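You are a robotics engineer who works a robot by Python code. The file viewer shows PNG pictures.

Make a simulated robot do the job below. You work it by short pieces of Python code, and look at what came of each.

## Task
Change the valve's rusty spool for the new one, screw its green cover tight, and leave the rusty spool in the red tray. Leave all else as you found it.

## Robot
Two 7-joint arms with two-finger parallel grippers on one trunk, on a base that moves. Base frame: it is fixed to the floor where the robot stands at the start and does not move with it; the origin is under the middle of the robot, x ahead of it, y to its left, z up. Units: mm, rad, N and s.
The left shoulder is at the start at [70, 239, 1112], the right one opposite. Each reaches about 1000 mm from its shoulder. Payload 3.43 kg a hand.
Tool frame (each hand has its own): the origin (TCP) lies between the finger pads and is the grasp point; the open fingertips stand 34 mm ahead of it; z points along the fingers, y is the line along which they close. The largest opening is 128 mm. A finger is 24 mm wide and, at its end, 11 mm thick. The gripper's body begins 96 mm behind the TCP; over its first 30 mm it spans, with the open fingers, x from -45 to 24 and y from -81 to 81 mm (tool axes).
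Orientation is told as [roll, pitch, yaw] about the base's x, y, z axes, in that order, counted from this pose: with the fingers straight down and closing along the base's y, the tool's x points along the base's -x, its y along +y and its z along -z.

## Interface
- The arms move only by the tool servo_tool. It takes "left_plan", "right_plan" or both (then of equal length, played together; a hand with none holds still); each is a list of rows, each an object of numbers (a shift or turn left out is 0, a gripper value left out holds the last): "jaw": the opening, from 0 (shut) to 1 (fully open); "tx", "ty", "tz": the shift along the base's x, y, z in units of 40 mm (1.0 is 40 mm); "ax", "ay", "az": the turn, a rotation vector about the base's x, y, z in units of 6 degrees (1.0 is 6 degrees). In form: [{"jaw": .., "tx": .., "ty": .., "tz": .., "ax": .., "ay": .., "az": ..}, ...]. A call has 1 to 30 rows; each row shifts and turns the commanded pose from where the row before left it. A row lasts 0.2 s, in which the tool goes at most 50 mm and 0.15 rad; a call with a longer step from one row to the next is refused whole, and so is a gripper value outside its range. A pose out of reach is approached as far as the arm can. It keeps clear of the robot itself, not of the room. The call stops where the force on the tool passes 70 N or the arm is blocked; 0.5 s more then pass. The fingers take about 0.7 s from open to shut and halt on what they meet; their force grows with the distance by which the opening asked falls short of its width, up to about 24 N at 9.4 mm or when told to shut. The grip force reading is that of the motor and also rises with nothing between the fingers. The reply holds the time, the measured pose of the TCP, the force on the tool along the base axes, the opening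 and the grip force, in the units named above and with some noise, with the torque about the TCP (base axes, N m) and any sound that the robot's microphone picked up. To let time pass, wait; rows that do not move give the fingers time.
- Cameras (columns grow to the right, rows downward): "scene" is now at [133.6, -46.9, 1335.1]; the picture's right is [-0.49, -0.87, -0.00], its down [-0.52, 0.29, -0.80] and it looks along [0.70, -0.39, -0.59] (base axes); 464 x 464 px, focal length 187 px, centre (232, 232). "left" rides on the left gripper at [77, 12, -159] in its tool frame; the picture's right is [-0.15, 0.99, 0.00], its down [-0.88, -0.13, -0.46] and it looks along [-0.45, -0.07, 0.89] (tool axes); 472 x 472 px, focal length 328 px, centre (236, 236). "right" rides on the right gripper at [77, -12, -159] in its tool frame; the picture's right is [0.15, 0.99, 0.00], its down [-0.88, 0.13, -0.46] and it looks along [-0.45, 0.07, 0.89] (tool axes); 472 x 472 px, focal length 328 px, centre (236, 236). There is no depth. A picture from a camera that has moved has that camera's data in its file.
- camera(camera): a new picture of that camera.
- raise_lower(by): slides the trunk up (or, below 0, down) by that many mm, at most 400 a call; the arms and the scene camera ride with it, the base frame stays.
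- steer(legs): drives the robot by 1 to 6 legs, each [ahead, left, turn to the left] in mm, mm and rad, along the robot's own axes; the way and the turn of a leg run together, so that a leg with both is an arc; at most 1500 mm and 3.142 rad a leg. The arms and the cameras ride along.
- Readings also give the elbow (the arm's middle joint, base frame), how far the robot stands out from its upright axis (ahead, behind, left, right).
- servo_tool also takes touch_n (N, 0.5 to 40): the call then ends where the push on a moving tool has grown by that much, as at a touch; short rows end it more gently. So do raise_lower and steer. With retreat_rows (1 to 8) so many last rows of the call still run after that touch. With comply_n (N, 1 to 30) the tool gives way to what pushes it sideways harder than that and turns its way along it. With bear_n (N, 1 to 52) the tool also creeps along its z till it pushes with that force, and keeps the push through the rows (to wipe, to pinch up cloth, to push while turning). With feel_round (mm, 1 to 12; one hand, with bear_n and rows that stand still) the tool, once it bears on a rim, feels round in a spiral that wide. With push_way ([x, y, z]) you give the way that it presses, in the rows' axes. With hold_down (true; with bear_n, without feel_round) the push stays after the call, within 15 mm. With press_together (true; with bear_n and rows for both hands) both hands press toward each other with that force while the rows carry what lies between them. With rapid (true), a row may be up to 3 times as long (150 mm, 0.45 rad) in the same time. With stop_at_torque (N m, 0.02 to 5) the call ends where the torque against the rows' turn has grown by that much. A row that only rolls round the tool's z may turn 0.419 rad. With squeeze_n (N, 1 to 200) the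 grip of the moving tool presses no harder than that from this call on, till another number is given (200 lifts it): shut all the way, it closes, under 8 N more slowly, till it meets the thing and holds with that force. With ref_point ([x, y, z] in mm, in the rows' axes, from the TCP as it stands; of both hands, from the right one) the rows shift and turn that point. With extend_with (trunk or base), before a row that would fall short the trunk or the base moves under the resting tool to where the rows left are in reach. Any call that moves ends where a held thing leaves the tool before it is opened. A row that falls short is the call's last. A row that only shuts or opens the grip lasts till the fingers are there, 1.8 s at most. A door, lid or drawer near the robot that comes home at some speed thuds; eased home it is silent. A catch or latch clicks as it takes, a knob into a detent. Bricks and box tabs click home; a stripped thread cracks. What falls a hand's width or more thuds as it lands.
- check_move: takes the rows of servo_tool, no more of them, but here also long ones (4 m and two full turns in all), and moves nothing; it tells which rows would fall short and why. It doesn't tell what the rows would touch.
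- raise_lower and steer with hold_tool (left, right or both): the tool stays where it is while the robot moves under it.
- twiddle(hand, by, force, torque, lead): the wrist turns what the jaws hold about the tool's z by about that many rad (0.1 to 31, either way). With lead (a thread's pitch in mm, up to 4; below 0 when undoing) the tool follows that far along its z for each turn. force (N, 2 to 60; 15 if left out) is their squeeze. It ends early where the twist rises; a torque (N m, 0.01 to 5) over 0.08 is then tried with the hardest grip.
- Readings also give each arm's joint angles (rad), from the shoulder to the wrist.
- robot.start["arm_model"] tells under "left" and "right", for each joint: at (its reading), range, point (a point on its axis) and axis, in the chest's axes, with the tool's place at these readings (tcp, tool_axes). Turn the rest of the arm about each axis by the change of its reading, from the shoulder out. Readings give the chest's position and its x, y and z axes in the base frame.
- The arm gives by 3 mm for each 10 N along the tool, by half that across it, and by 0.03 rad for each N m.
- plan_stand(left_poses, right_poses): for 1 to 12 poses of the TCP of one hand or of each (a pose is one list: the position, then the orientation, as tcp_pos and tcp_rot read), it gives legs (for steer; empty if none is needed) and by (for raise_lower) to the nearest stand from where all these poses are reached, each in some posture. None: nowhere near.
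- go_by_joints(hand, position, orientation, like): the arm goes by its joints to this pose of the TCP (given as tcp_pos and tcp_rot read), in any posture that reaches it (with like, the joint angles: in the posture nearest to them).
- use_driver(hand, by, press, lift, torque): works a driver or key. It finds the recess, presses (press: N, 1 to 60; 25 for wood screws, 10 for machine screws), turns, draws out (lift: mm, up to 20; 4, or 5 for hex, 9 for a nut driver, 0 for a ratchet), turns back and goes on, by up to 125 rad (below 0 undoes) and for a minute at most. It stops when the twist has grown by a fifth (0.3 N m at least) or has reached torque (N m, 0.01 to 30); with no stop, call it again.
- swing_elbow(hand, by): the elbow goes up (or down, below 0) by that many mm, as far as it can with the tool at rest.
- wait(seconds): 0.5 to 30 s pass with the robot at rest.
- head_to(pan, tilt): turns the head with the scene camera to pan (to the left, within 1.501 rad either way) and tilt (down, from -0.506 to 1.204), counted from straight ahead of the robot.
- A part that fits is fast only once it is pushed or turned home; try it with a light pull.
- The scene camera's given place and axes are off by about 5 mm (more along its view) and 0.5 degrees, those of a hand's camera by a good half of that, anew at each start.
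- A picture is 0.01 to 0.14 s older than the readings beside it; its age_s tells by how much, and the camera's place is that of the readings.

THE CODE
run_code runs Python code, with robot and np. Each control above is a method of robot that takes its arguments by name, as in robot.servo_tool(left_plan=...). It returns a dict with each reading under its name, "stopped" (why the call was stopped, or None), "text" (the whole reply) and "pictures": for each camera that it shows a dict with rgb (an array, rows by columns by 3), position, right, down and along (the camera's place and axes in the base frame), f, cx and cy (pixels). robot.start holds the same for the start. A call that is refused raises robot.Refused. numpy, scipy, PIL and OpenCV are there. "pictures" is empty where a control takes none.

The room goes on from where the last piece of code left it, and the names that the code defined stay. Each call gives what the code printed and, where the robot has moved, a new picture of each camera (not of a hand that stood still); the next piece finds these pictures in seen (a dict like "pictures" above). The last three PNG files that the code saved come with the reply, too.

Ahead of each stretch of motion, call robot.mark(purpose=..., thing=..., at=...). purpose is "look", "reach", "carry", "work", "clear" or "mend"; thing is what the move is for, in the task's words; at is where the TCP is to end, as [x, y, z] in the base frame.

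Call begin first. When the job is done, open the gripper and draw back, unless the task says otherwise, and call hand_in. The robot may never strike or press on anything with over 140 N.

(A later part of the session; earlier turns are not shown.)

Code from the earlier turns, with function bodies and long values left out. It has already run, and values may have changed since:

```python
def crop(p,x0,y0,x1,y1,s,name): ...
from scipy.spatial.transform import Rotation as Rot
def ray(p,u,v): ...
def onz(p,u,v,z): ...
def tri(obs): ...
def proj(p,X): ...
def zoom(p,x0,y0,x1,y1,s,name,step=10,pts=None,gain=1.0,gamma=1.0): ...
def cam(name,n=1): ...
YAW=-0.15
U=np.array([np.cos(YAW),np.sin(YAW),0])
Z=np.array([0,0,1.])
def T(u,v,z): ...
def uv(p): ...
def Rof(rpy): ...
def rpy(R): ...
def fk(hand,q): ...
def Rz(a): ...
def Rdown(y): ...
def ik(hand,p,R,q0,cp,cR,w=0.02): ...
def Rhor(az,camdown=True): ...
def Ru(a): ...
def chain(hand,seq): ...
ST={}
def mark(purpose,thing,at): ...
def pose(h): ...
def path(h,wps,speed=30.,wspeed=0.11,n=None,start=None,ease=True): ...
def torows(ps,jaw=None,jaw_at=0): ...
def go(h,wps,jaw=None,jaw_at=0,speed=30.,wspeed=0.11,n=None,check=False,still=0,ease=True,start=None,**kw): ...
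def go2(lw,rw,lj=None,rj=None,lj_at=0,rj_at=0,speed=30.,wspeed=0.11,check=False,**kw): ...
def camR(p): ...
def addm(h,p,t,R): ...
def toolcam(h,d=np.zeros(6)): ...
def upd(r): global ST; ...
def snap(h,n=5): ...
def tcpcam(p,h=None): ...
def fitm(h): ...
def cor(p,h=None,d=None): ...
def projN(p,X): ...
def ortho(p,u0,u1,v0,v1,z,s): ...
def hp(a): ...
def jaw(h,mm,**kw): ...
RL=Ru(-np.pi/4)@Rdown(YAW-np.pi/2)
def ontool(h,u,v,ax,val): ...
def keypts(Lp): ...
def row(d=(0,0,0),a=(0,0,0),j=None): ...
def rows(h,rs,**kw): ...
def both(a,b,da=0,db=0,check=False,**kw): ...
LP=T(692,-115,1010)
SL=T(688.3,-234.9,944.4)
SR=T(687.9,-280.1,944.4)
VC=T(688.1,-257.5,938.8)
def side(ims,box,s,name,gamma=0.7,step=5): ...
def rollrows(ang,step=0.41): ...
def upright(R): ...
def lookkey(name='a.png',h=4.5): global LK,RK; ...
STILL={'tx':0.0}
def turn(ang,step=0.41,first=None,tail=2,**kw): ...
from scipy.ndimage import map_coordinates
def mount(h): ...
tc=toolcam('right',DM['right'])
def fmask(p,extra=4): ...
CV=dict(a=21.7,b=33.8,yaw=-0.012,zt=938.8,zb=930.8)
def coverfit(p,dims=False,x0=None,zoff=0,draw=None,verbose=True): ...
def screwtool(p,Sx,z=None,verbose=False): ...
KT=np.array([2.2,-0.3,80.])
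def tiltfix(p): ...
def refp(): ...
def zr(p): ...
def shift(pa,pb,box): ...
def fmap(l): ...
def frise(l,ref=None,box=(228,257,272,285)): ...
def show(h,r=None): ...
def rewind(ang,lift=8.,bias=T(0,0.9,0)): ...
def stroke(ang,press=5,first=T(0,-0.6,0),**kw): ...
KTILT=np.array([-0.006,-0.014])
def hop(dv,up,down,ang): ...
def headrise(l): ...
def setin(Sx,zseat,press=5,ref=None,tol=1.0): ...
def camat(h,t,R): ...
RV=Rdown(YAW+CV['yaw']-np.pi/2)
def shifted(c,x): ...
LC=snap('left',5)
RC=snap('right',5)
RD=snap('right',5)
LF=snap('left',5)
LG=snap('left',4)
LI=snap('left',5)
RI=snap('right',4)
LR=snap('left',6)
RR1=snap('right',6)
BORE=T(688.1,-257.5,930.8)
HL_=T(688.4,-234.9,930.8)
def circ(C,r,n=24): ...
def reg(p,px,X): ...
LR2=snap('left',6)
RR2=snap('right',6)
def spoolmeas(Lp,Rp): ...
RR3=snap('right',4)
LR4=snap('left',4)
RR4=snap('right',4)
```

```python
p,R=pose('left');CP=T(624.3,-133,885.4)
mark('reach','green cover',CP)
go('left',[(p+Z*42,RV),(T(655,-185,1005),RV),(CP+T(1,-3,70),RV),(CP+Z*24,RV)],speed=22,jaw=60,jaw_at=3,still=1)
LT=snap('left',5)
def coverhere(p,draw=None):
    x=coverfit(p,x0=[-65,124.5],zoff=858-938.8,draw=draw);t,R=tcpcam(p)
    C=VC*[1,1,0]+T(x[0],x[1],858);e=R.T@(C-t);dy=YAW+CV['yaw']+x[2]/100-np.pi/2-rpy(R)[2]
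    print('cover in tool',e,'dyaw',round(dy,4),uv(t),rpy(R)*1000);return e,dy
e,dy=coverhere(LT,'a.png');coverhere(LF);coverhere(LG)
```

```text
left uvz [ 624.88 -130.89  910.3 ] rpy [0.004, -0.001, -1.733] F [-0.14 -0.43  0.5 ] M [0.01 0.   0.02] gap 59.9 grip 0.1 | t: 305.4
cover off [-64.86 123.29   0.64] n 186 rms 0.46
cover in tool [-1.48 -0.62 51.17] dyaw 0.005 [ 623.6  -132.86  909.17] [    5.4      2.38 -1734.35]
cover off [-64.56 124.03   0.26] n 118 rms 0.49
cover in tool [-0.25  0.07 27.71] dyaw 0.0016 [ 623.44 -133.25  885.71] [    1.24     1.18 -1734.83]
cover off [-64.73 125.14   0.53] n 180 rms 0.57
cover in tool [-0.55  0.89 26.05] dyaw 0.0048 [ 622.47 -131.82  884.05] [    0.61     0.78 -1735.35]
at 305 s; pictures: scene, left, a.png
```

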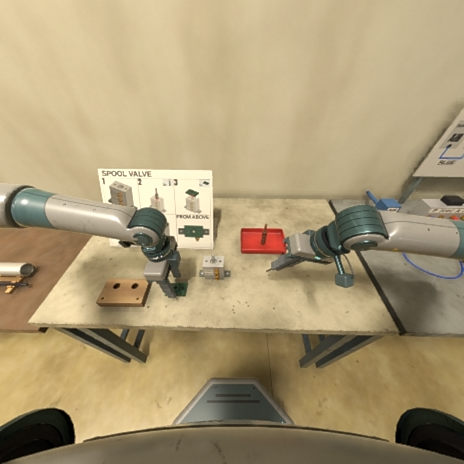

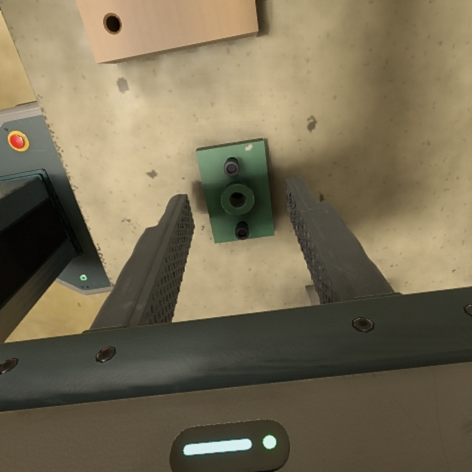

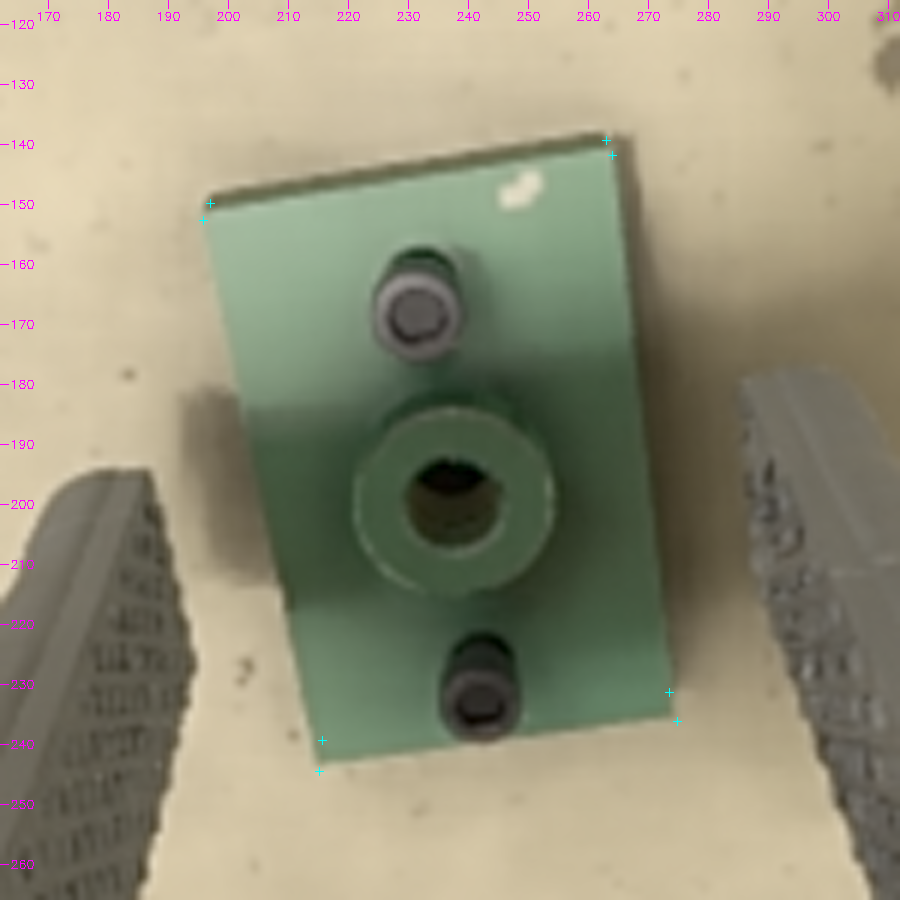

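```python
rows('left',[row(T(-0.6,-1.0,-6),(0,0,0.003)),row((0,0,-8),j=53),row((0,0,-6)),row((0,0,-3.3)),STILL])
LU=snap('left',4);e,dy=coverhere(LU)
R=pose('left')[1];d=R@np.array([e[0]+0.3,e[1],0]);d[2]=np.clip(886.2-(ST['left_tcp_pos'][2]+tcpcam(LU)[0][2])/2,-2,2)
rows('left',([row(d*0.8),STILL] if np.linalg.norm(d)>1 else [])+[{'jaw':0.0}])
LV=snap('left',5);e,dy=coverhere(LV)
side([LF,LV],(185,135,290,270),5,'a.png',step=10)
```

```text
left uvz [ 623.72 -134.6   886.5 ] rpy [0.004, -0.001, -1.733] F [-0.69 -0.1  -0.7 ] M [ 0.02 -0.01  0.04] gap 52.4 grip 0.1 | t: 306.5
cover off [-64.16 122.49   0.64] n 178 rms 0.58
cover in tool [ 0.34  1.06 27.07] dyaw 0.0047 [ 622.79 -135.38  885.06] [    2.98     1.57 -1734.05]
left uvz [ 625.92 -133.77  885.6 ] rpy [0.0, 0.002, -1.735] F [0.37 0.87 0.6 ] M [ 0.   -0.03  0.  ] gap 43.7 grip 23.9 | t: 307.9
cover off [-62.87 123.75   0.53] n 120 rms 0.66
cover in tool [-0.33  0.22 26.72] dyaw 0.0038 [ 625.   -133.45  884.72] [    0.44     1.19 -1734.35]
at 308 s; pictures: scene, left, a.png
```

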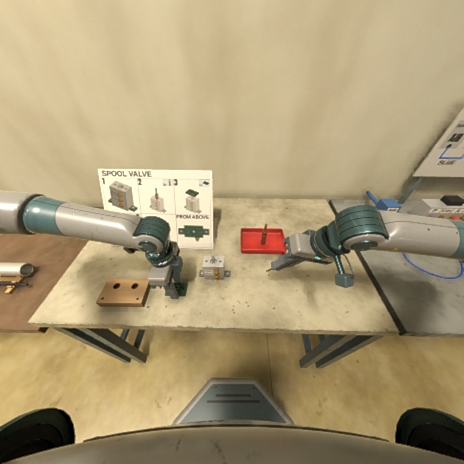

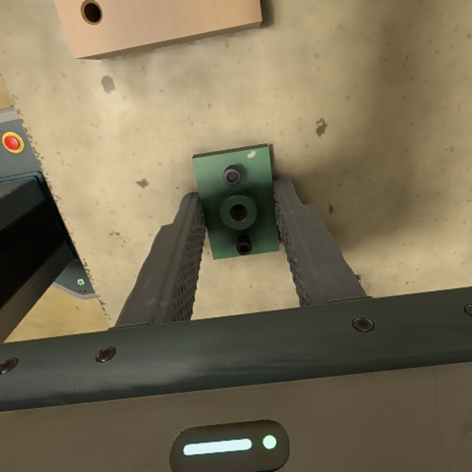

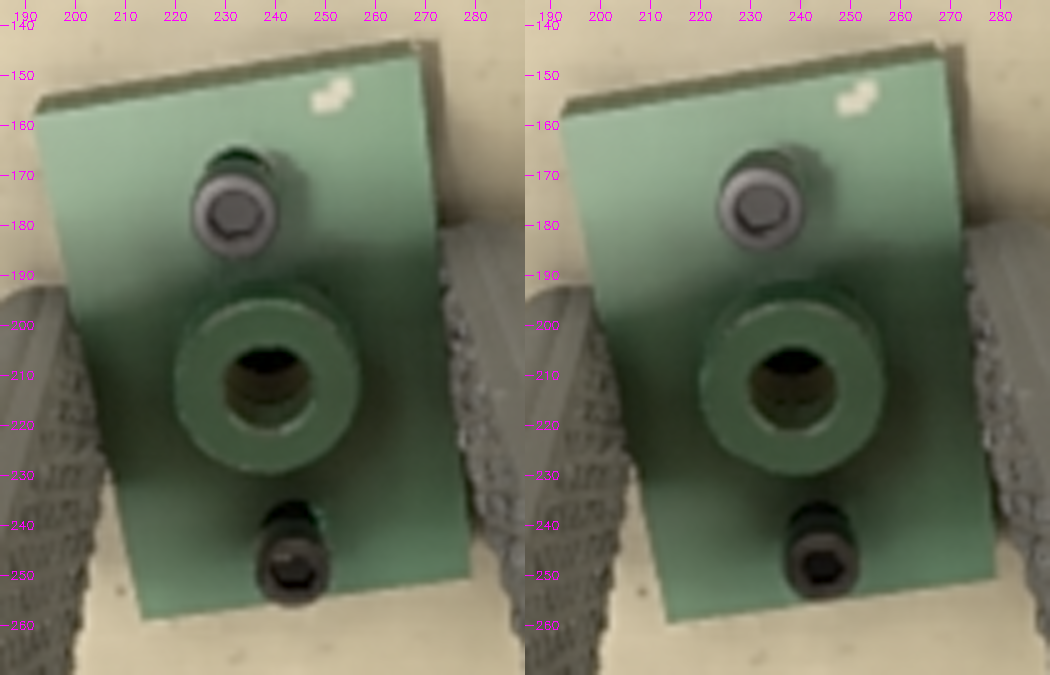

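```python
p,R=pose('left')
mark('carry','green cover',VC+Z*26)
go('left',[(p+Z*12,RV),(p+T(2,-6,85),RV),(T(655,-190,1014),RV),(T(685,-250,1014),RV),(T(688.2,-257.2,1003),RV)],speed=18,still=1)
LW=snap('left',6);RW=snap('right',6)
xr0=coverfit(RC)
zl=(ST['left_tcp_pos'][2]+tcpcam(LW)[0][2])/2
xr1=coverfit(RW,zoff=zl-964.8,draw='b.png');print(zl,xr1-xr0,shift(RC,RW,(340,140,400,188)))
zoom(LW,175,100,295,270,6,'a.png',gamma=0.8)
```

```text
left uvz [ 688.29 -256.73 1004.7 ] rpy [0.007, -0.005, -1.737] F [-0.21 -0.64 -0.7 ] M [-0.02  0.03  0.02] gap 43.7 grip 24.1 | t: 312.1
cover off [-0.47 -1.96 -0.65] n 52 rms 0.32
cover off [-2.02 -1.97  0.15] n 57 rms 0.47
1004.6770970633254 [-1.55 -0.    0.8 ] (array([ 0. , -0.2]), 0.97)
at 312 s; pictures: scene, left, b.png, a.png
```

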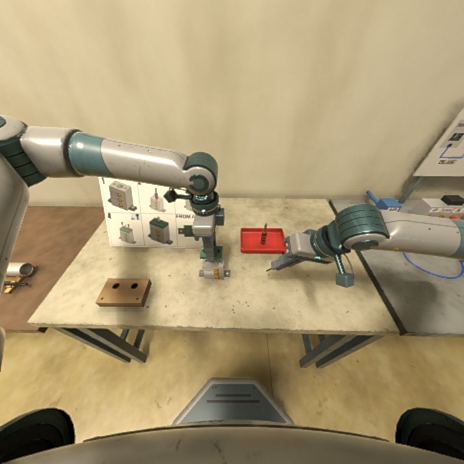

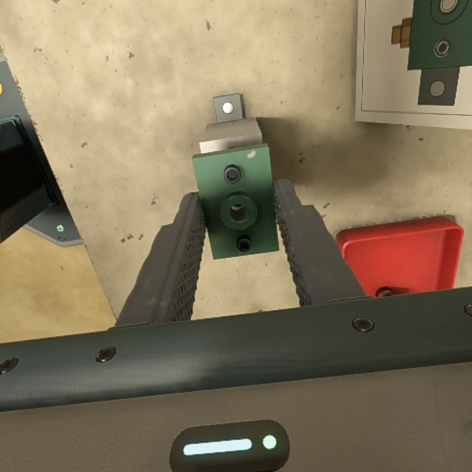

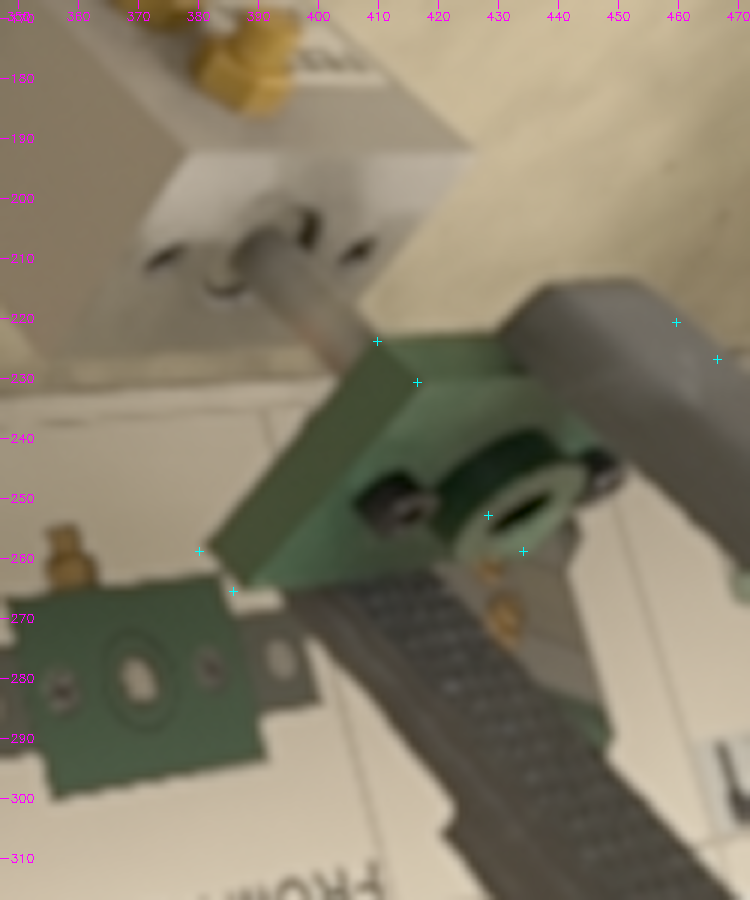

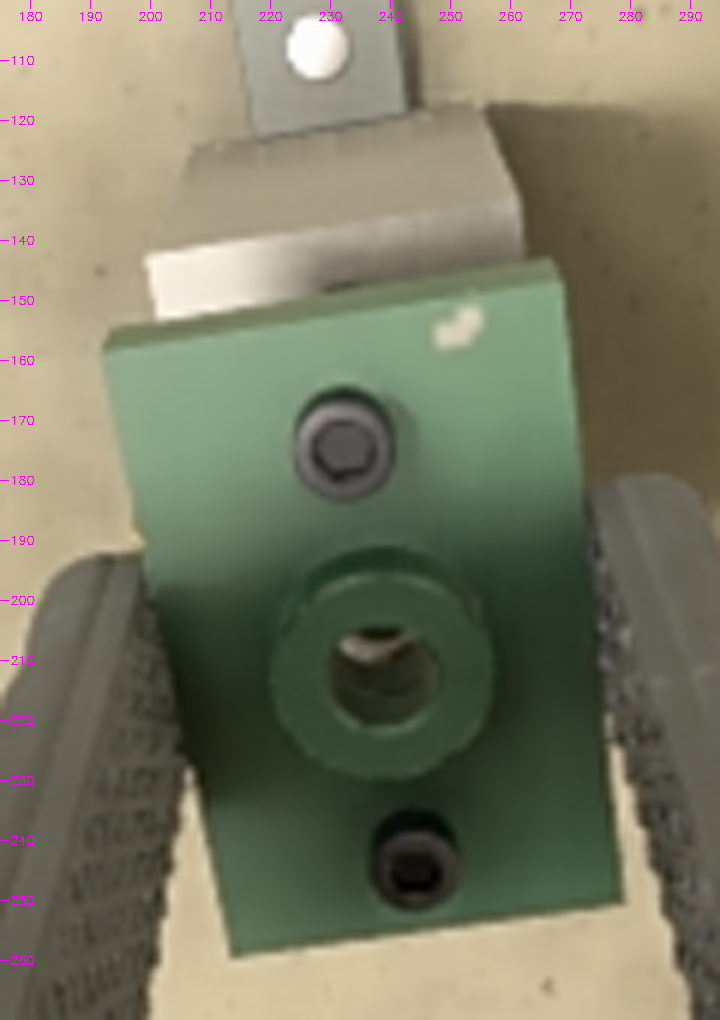

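```python
c=cor(LW);h=zl-964.8
b1,b2=onz(c,198.8,142.8,930.8),onz(c,261.5,132.7,930.8);c1,c2=onz(c,193.3,154.8,930.8+h),onz(c,267.3,142.8,930.8+h)
print(uv(b1),uv(b2),uv(c1-b1),uv(c2-b2),rpy(tcpcam(LW)[1])*1000)
cr=cor(RW);print(uv(onz(cr,409.3,223.3,930.8+h)-onz(cr,378.5,192.3,930.8)),uv(onz(cr,381,257.3,930.8+h)-onz(cr,354.6,227,930.8)))
```

```text
[ 665.32 -222.29  930.8 ] [ 708.95 -222.79  930.8 ] [ 0.85  1.16 39.88] [ 0.5   1.3  39.88] [    7.33    -2.82 -1737.72]
[ 0.44  1.32 39.88] [-0.31  1.34 39.88]
at 312 s; pictures: none, as the robot has not moved
```

```python
a=Rot.from_matrix(RV@tcpcam(LW)[1].T).as_rotvec()*0.7
rows('left',[row(T(-0.5,-1.2,-2),a)]+[row((0,0,-1.5))]*6+[row((0,0,-3))]*6+[STILL]*2,touch_n=5,ref_point=[0.,0.,-35.])
LX=snap('left',5);RX=snap('right',5)
zoom(LX,175,100,295,270,6,'a.png',gamma=0.8)
side([RD,RX],(345,175,445,260),6,'b.png',step=10)
```

```text
left uvz [ 687.56 -257.24  976.3 ] rpy [-0.002, 0.005, -1.738] F [ 0.07  0.21 -2.  ] M [-0.04 -0.05 -0.01] gap 43.7 grip 24.5 | t: 315.3
at 315 s; pictures: scene, left, a.png, b.png
```

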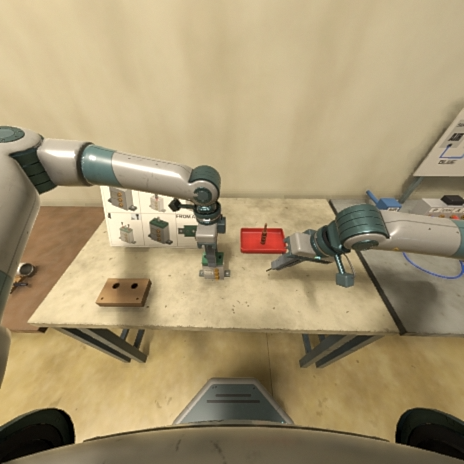

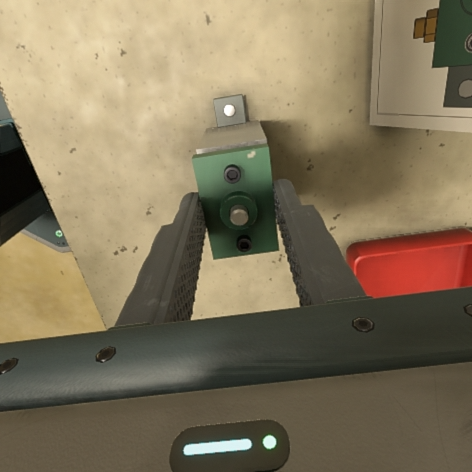

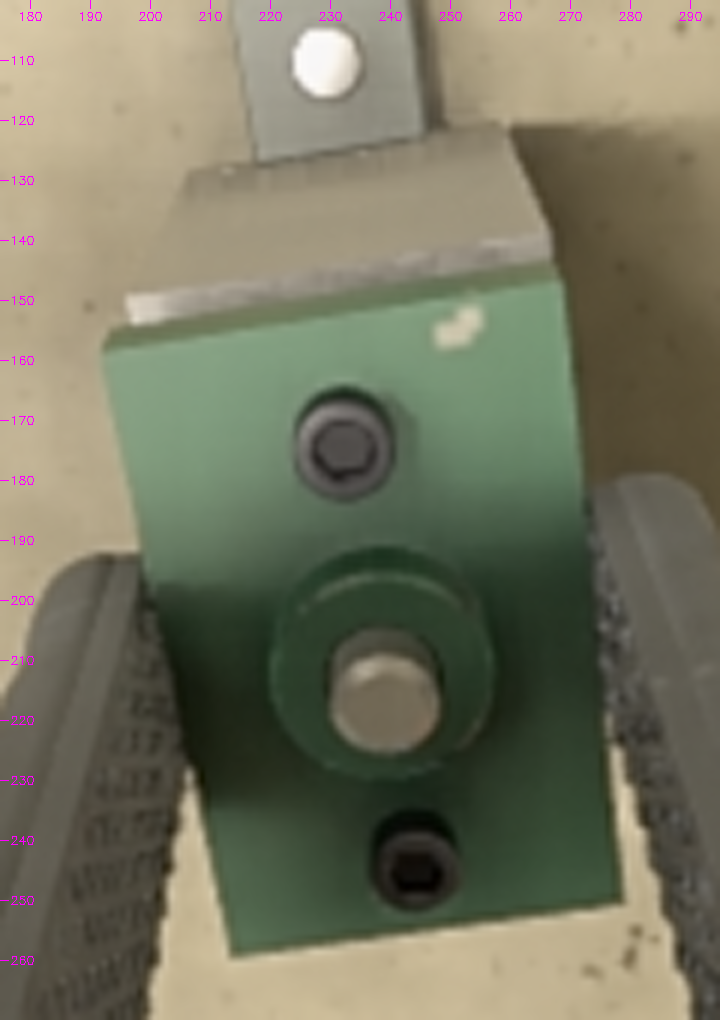

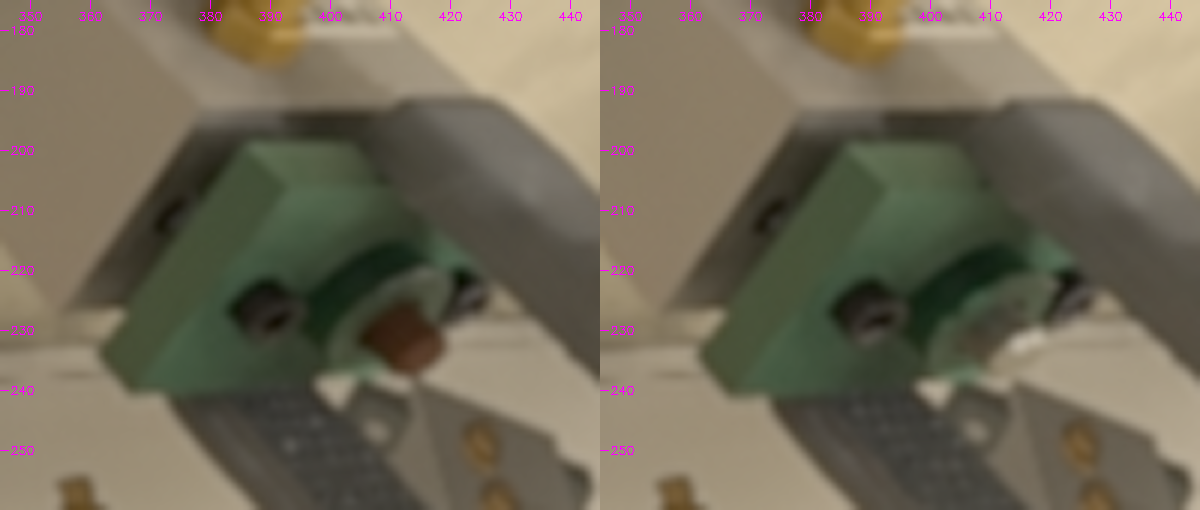

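```python
c=cor(LX);h=(ST['left_tcp_pos'][2]+tcpcam(LX)[0][2])/2-964.8
b1,b2=onz(c,195.7,149.2,930.8),onz(c,266.7,137.8,930.8);c1,c2=onz(c,193.3,154.8,930.8+h),onz(c,267.3,142.8,930.8+h);print(uv(c1-b1),uv(c2-b2))
rows('left',[row((0,0,-1.5),(0,0,0.003))]+[row((0,0,-1.5))]*11,touch_n=6)
LY=snap('left',5);RY=snap('right',5)
side([LC,LY],(185,100,290,270),5,'a.png',step=10)
side([RC,RY],(345,175,445,260),6,'b.png',step=10)
print(shift(LC,LY,(205,95,255,135)),shift(LC,LY,(200,146,275,165)),shift(RC,RY,(350,190,400,240)),shift(RC,RY,(340,140,400,188)))
```

```text
[-0.29 -0.74 11.29] [-0.63 -0.62 11.29]
left uvz [ 685.68 -256.82  965.7 ] rpy [0.001, 0.001, -1.737] F [ 0.22  0.54 -0.6 ] M [-0.05 -0.03  0.05] gap 43.7 grip 24.1 | t: 317.9 | stopped in row 10 (left hand): the force on the tool changed by as much as was asked; the commanded pose now lies on the row's line, as far along as the tool got
(array([ 0.2, -0.4]), 0.99) (array([0.2, 0.8]), 0.94) (array([ 0.4, -0.4]), 1.0) (array([0.2, 0. ]), 1.0)
at 318 s; pictures: scene, left, a.png, b.png
```

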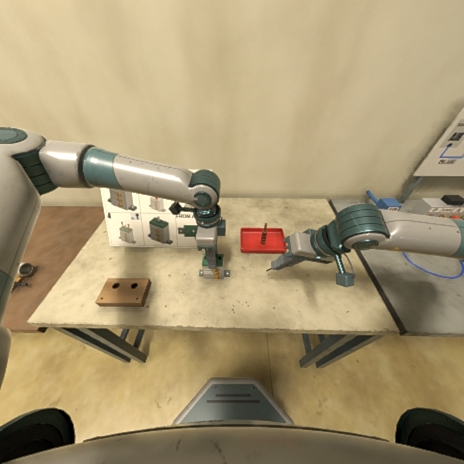

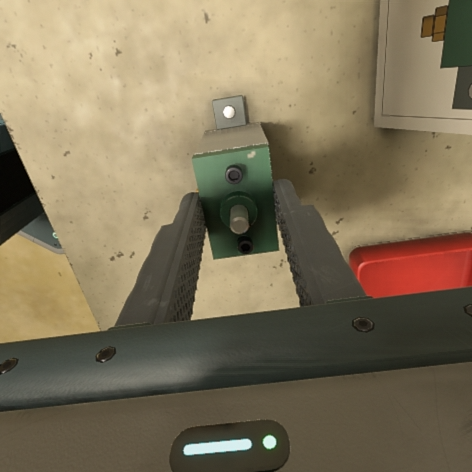

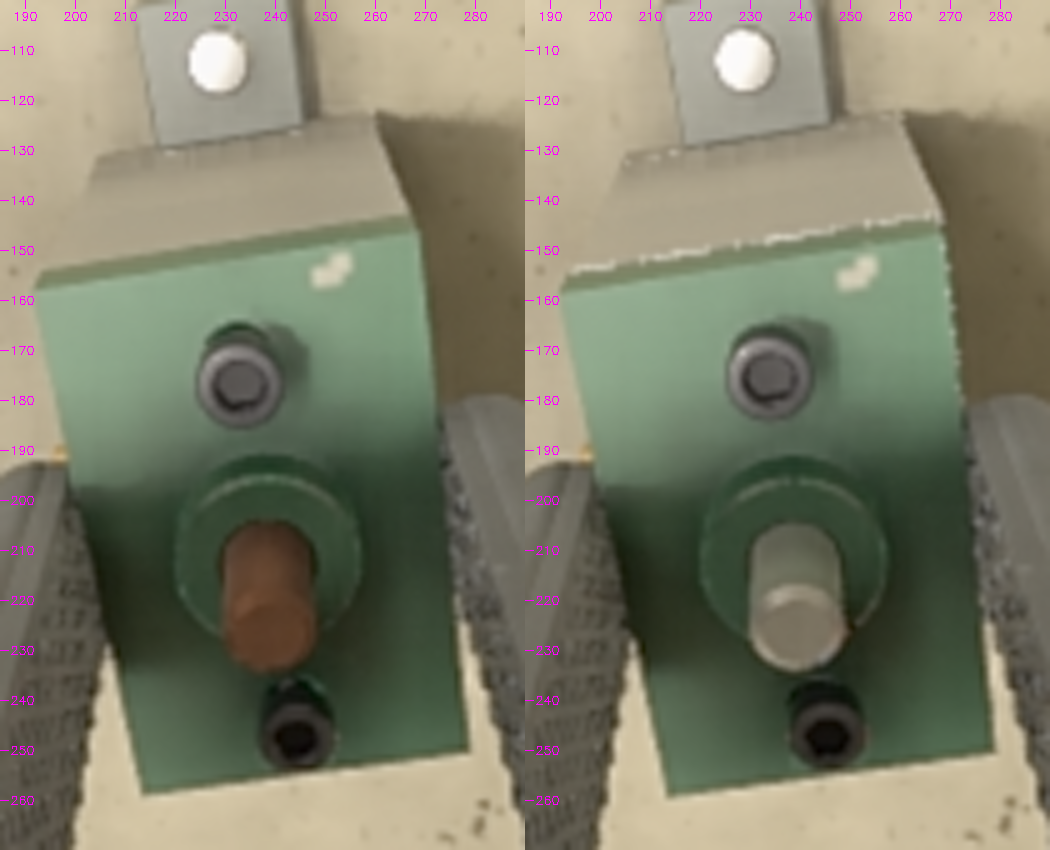

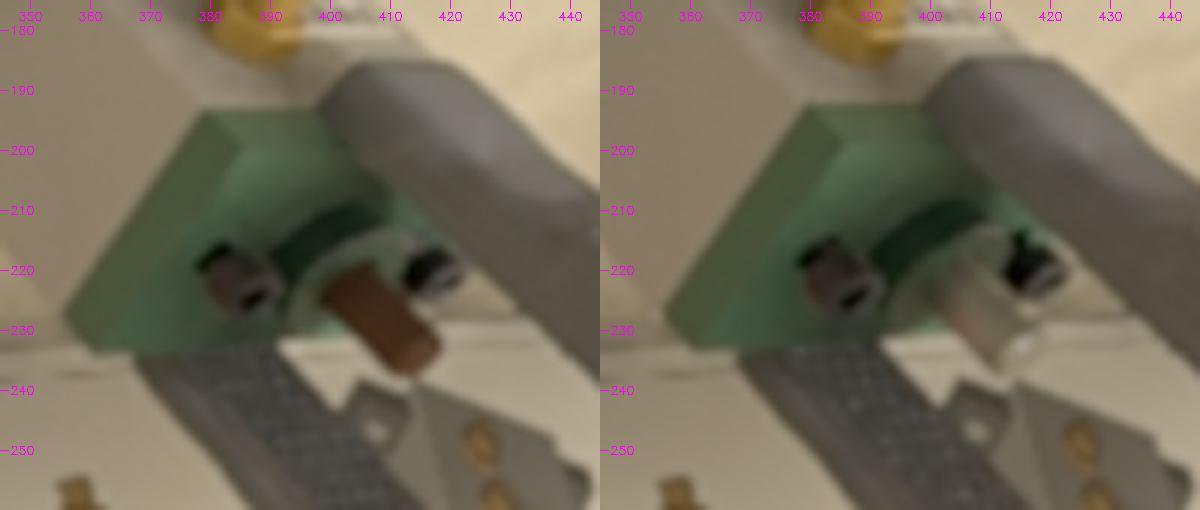

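```python
mark('clear','green cover',LP)
jaw('left',56)
LZ=snap('left',16);RZ=snap('right',8)
xl=coverfit(LZ);xr=coverfit(RZ)
c=cor(LZ);ims=[]
s0=shift(LY,LZ,(222,163,246,186))[0];s1=shift(LY,LZ,(234,236,256,256))[0];print(s0,s1)
for px in [np.array((233.7,175.5))+s0,np.array((245.3,246.7))+s1]:
    X=uv(onz(c,*px,948.1));print(X-[xl[0],xl[1],0])
    im=ortho(c,X[0]-6,X[0]+6,X[1]-6,X[1]+6,948.1,45);g=im.mean(2)
    a=np.linspace(0,2*np.pi,180,endpoint=False)
    for rr in (2.0,2.3,2.6,2.9,3.2):
        pr=map_coordinates(g,[270-.5-45*rr*np.cos(a),270-.5-45*rr*np.sin(a)],order=1);h6=np.mean(-pr*np.exp(6j*a))
        print('   r',rr,'mean',round(pr.mean()),'amp',round(abs(h6),2),'vertex deg',round(np.degrees(np.angle(h6))/6,1))
    ims.append((im-im.min())/(np.percentile(im[100:440,100:440],99)-im.min())*230)
zoom(np.concatenate(ims,1),0,0,1080,540,1,'a.png',step=270,gamma=0.8)
side([RY,RZ],(345,175,445,260),6,'b.png',step=10)
zoom(RZ,215,160,255,200,16,'c.png',gamma=0.7,step=5,pts=[proj(tc,KT)])
```

```text
left uvz [ 685.66 -258.03  965.2 ] rpy [0.001, 0.001, -1.737] F [ 0.31 -0.05  0.2 ] M [-0.01 -0.   -0.02] gap 55.8 grip 0.0 | t: 318.6
cover off [-1.61 -0.59 -0.18] n 210 rms 0.69
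cover off [-2.53 -3.27 -0.65] n 57 rms 0.32
[ 1.4 -1.6] [ 1.2 -1.4]
[ 689.06 -234.13  948.1 ]
   r 2.0 mean 52 amp 0.93 vertex deg -29.6
   r 2.3 mean 43 amp 0.92 vertex deg -27.4
   r 2.6 mean 42 amp 0.29 vertex deg -25.2
   r 2.9 mean 51 amp 0.33 vertex deg 4.4
   r 3.2 mean 67 amp 0.22 vertex deg 7.7
[ 688.58 -278.87  948.1 ]
   r 2.0 mean 9 amp 0.56 vertex deg 14.6
   r 2.3 mean 11 amp 0.54 vertex deg 11.6
   r 2.6 mean 15 amp 0.42 vertex deg 6.3
   r 2.9 mean 19 amp 0.42 vertex deg -1.3
   r 3.2 mean 22 amp 0.22 vertex deg 7.9
at 319 s; pictures: scene, left, a.png, b.png, c.png
```

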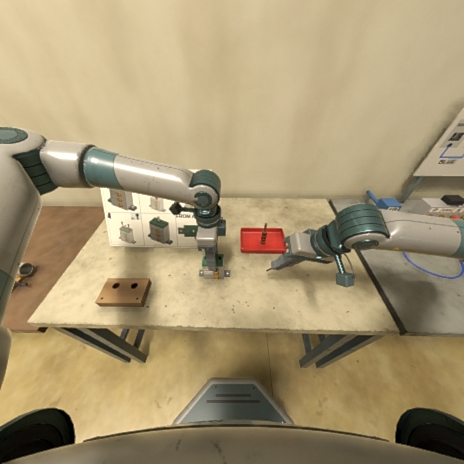

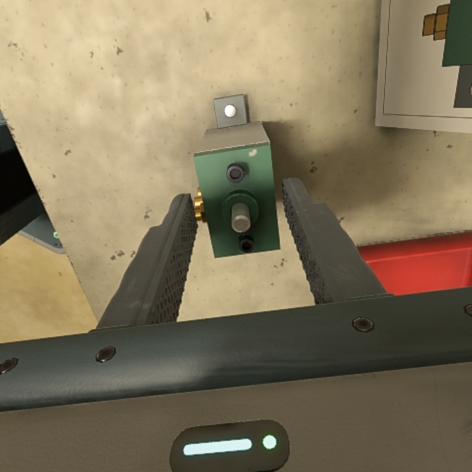

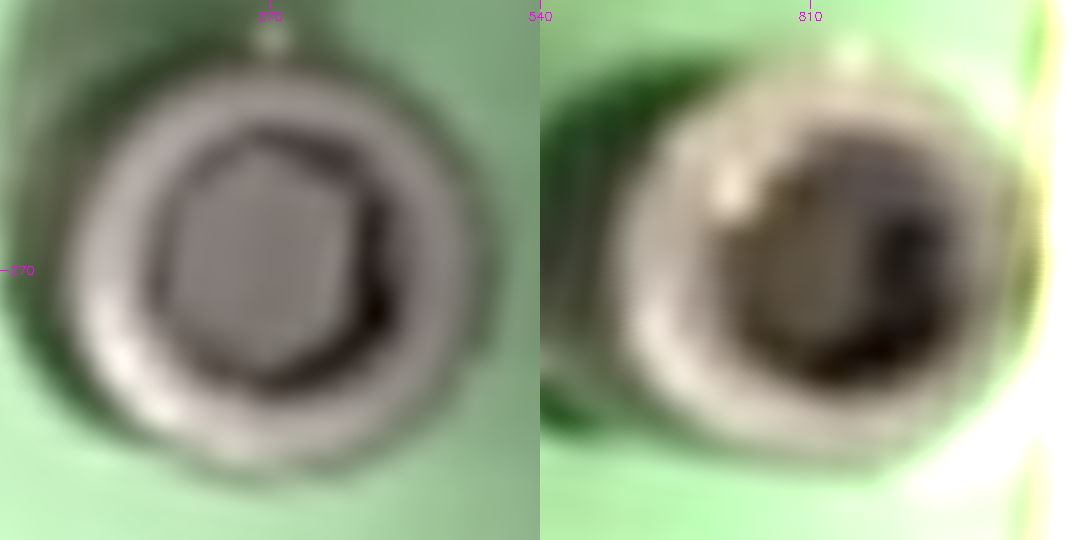

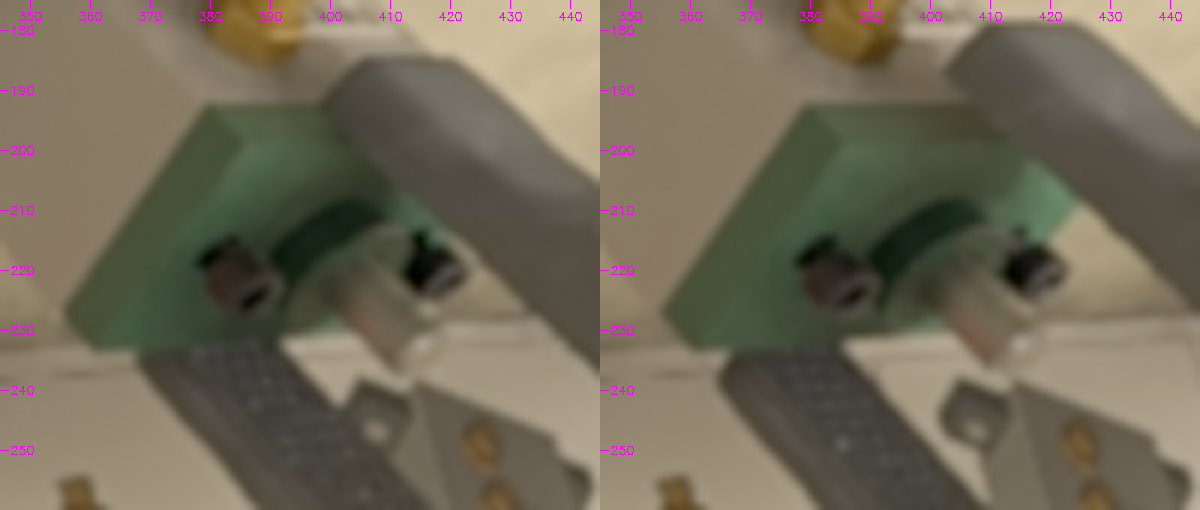

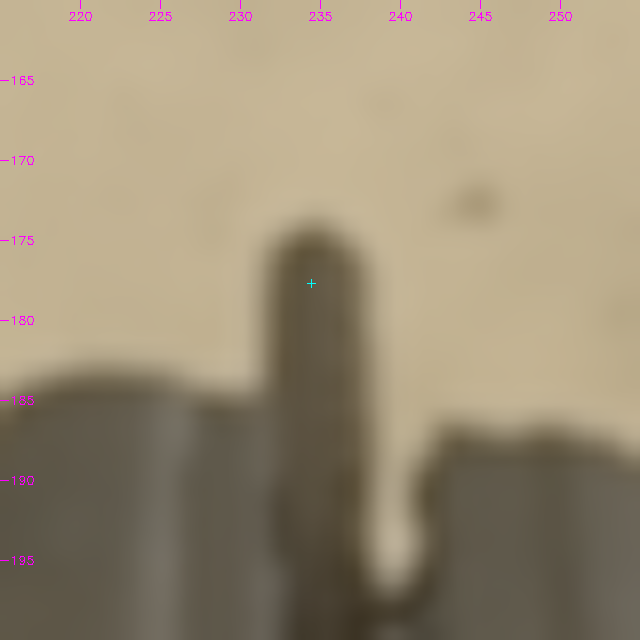

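```python
az=np.radians(28);LP2=VC*[1,1,0]+T(-145*np.sin(az)+4,145*np.cos(az)+2,1010);RL2=Rz(az)@RL
print([proj(camat('left',LP2,RL2),x) for x in (SL,SR)])
p,R=pose('left')
a=torows(path('left',[(p+Z*40,RV),(T(665,-195,1022),Rz(az*0.4)@Ru(-0.3)@RV),(LP2,RL2)],speed=22),64,3)
Rk=Rof([*KTILT,0.95]);tg=T(688.4,-279.2,956)-Rk@KT
b=torows(path('right',[(T(668,-365,1045),Rof((0.15,-0.12,0.45))),(tg+T(-2,-8,14),Rk),(tg,Rk)],speed=20,wspeed=0.12))+[STILL]
both(a,b,db=5,check=True)
mark('work','cover screw',tg)
both(a,b,db=5)
RK=snap('right',8);LK=snap('left',8)
print(screwtool(RK,SR,80.,verbose=True),zr(RK),rpy(tcpcam(RK)[1])*1000,ST['right_joint angles'])
zoom(RK,210,150,262,205,15,'a.png',gamma=0.6,step=5,pts=[proj(tc,KT+[0,0,zr(RK)-1029.5])])
zoom(LK,195,175,285,265,11,'b.png',gamma=0.7,step=10)
```

```text
[array([250.89, 204.73]), array([233.31, 221.82])]
20 every row is in reach
left uvz [ 625.01 -128.44 1009.6 ] rpy [-0.01, -0.78, -1.225] F [-0.3   0.66  0.9 ] M [ 0.02 -0.04  0.03] gap 63.6 grip 0.0
right uvz [ 689.06 -277.85 1033.8 ] rpy [-0.008, -0.013, 0.949] F [-0.36  0.35 -0.2 ] M [-0.01 -0.    0.03] gap 4.5 grip 24.5 | t: 323.7
cover off [-1.05  2.89 -0.4 ] n 77 rms 0.18
[ 2.75  0.97 79.96] 1033.639583994604 [ -6.71 -14.79 950.01] [1.6, 0.209, -1.477, 1.874, -1.531, 1.649, -2.56]
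at 324 s; pictures: scene, right, left, a.png, b.png
```

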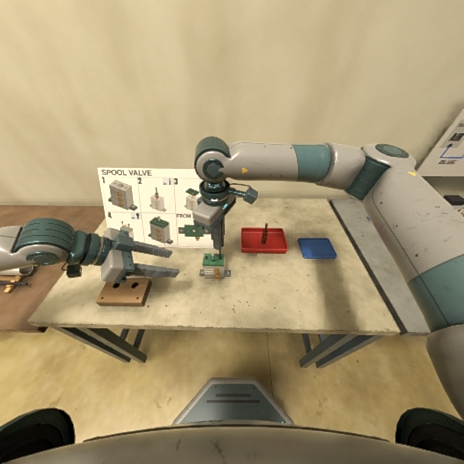

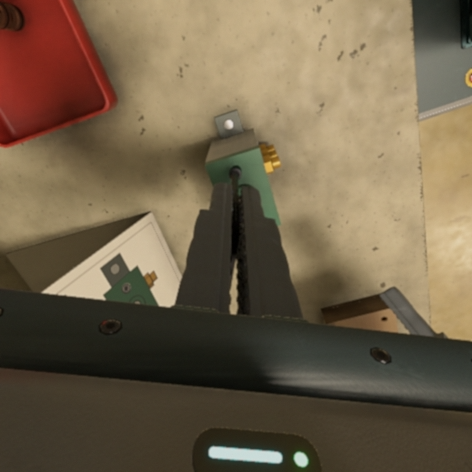

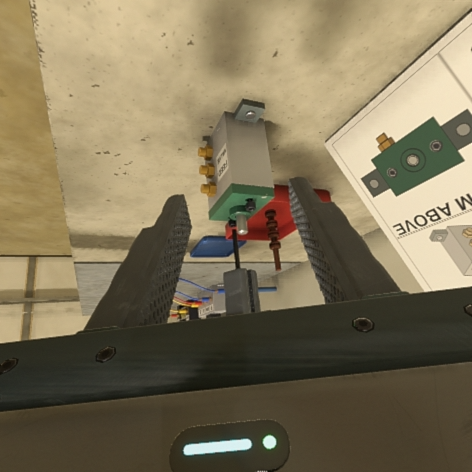

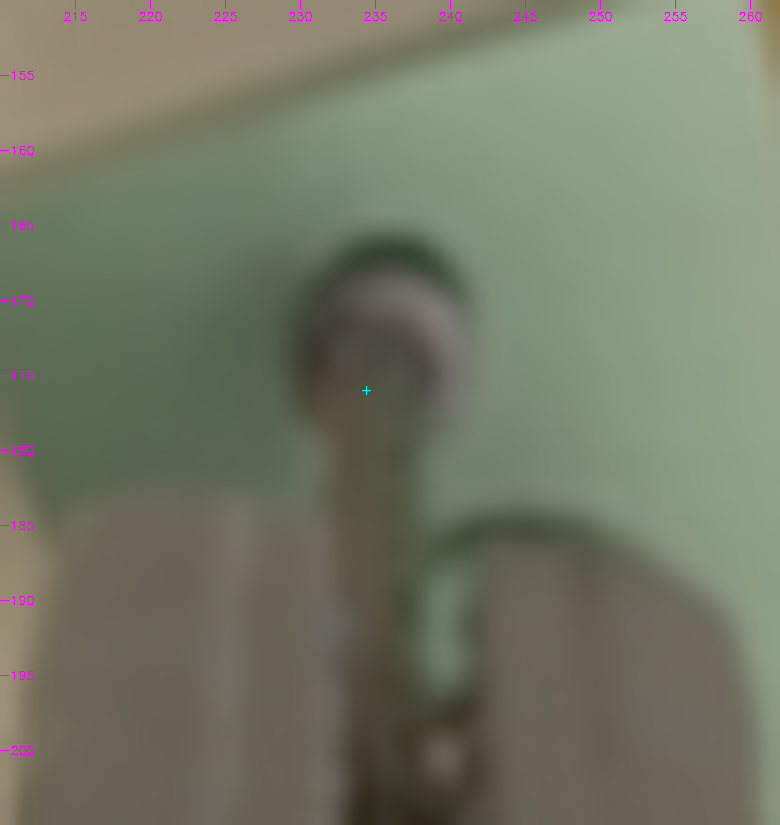

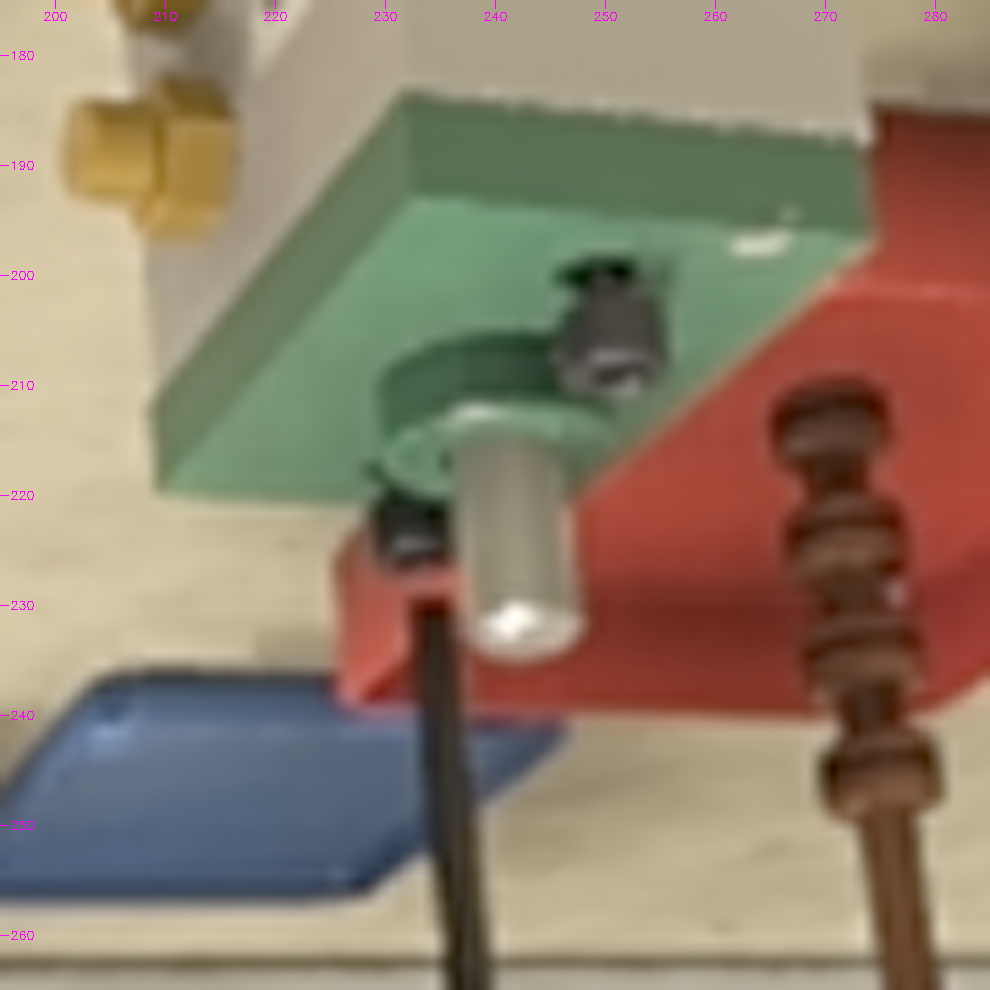

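```python
LUP=LK
rows('right',[row(T(-1.0,-0.7,-1)),STILL])
RK0=snap('right',5);LK0=snap('left',5);e0=screwtool(RK0,SR,80.);print(e0,zr(RK0))
e=e0-np.array([1.5,0.4,80]);d=tcpcam(RK0)[1]@(e*[1,1,0]);d[2]=0
rows('right',[row(d*0.8)]+[STILL]*6,bear_n=4)
RK=snap('right',5);LK=snap('left',5);print(screwtool(RK,SR,80.),zr(RK))
side([RK0,RK],(215,160,255,200),14,'a.png',gamma=0.6)
side([LK0,LK],(218,195,260,245),13,'b.png',gamma=0.6)
```

```text
right uvz [ 686.71 -277.7  1032.7 ] rpy [-0.008, -0.013, 0.949] F [-0.23  0.17  0.2 ] M [ 0.   -0.07  0.02] gap 4.5 grip 23.8 | t: 324.5
[ 1.33  0.04 79.99] 1033.5481458254176
right uvz [ 687.93 -278.42 1027.8 ] rpy [-0.011, -0.018, 0.948] F [1.99 0.2  5.  ] M [-0.01 -0.09 -0.02] gap 4.5 grip 24.3 | t: 326.0
[ 1.74  0.71 79.98] 1028.5297432168163
at 326 s; pictures: scene, right, a.png, b.png
```

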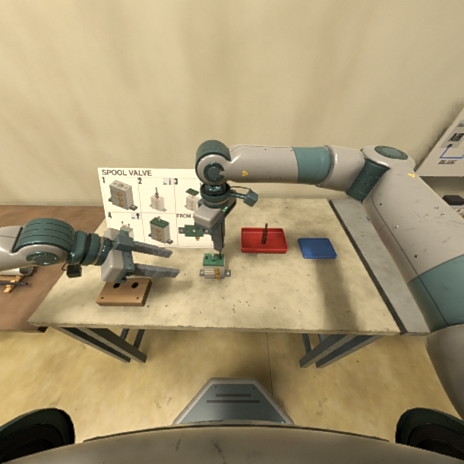

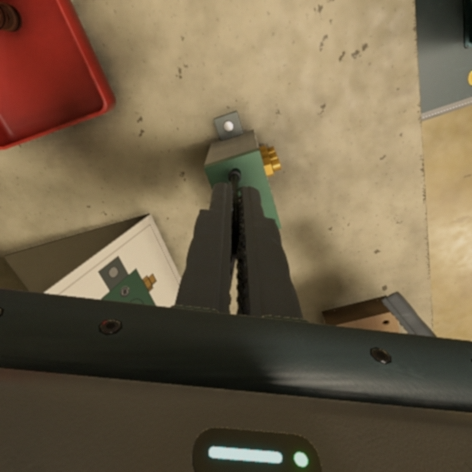

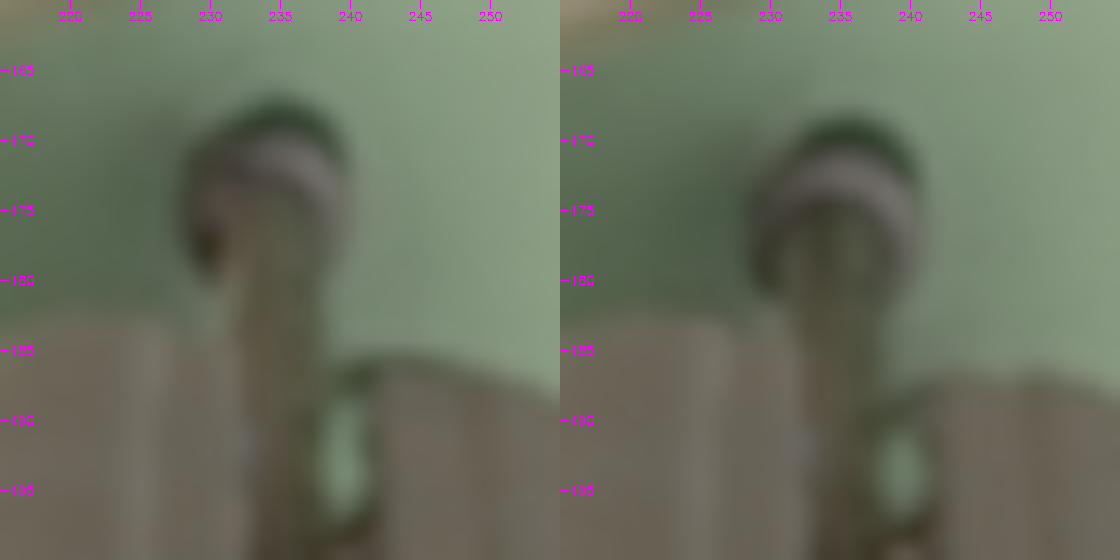

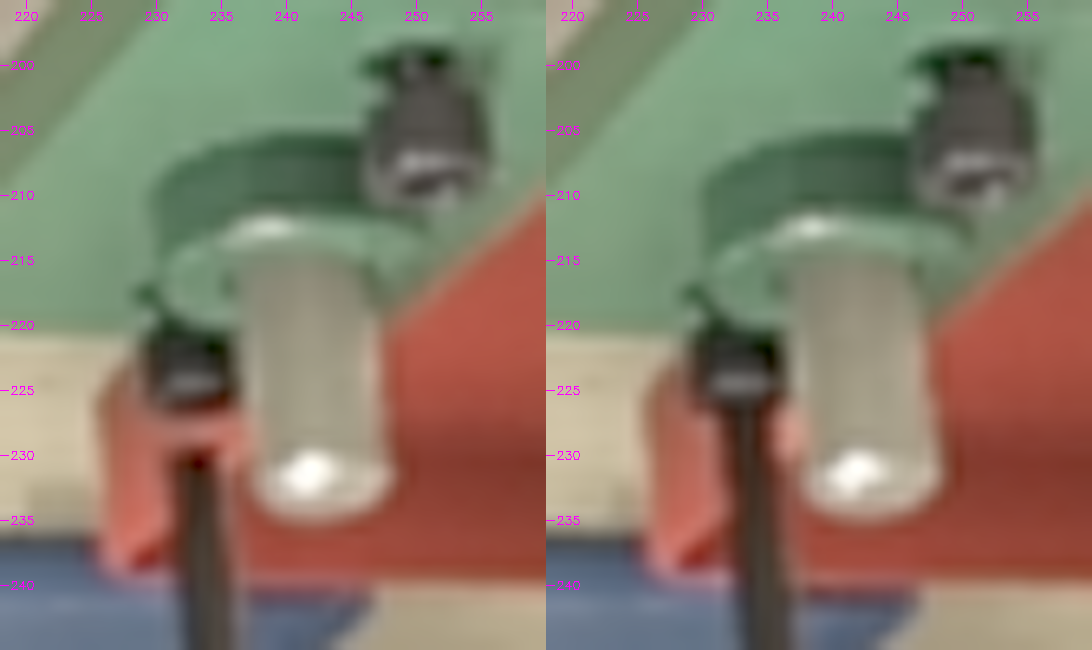

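```python
turn(-0.7,step=0.1,first=T(0.4,-0.3,0),bear_n=4)
RK=snap('right',5);LK1=snap('left',5);print(screwtool(RK,SR,80.),zr(RK))
side([LK,LK1],(218,195,260,245),13,'b.png',gamma=0.6)
```

```text
right uvz [ 689.42 -278.91 1025.  ] rpy [-0.01, -0.016, 0.25] F [-0.28 -0.14  3.9 ] M [-0.01 -0.06  0.  ] gap 4.5 grip 24.0 | t: 328.4
[ 2.34  0.15 79.98] 1025.6530542382689
at 328 s; pictures: scene, right, b.png
```

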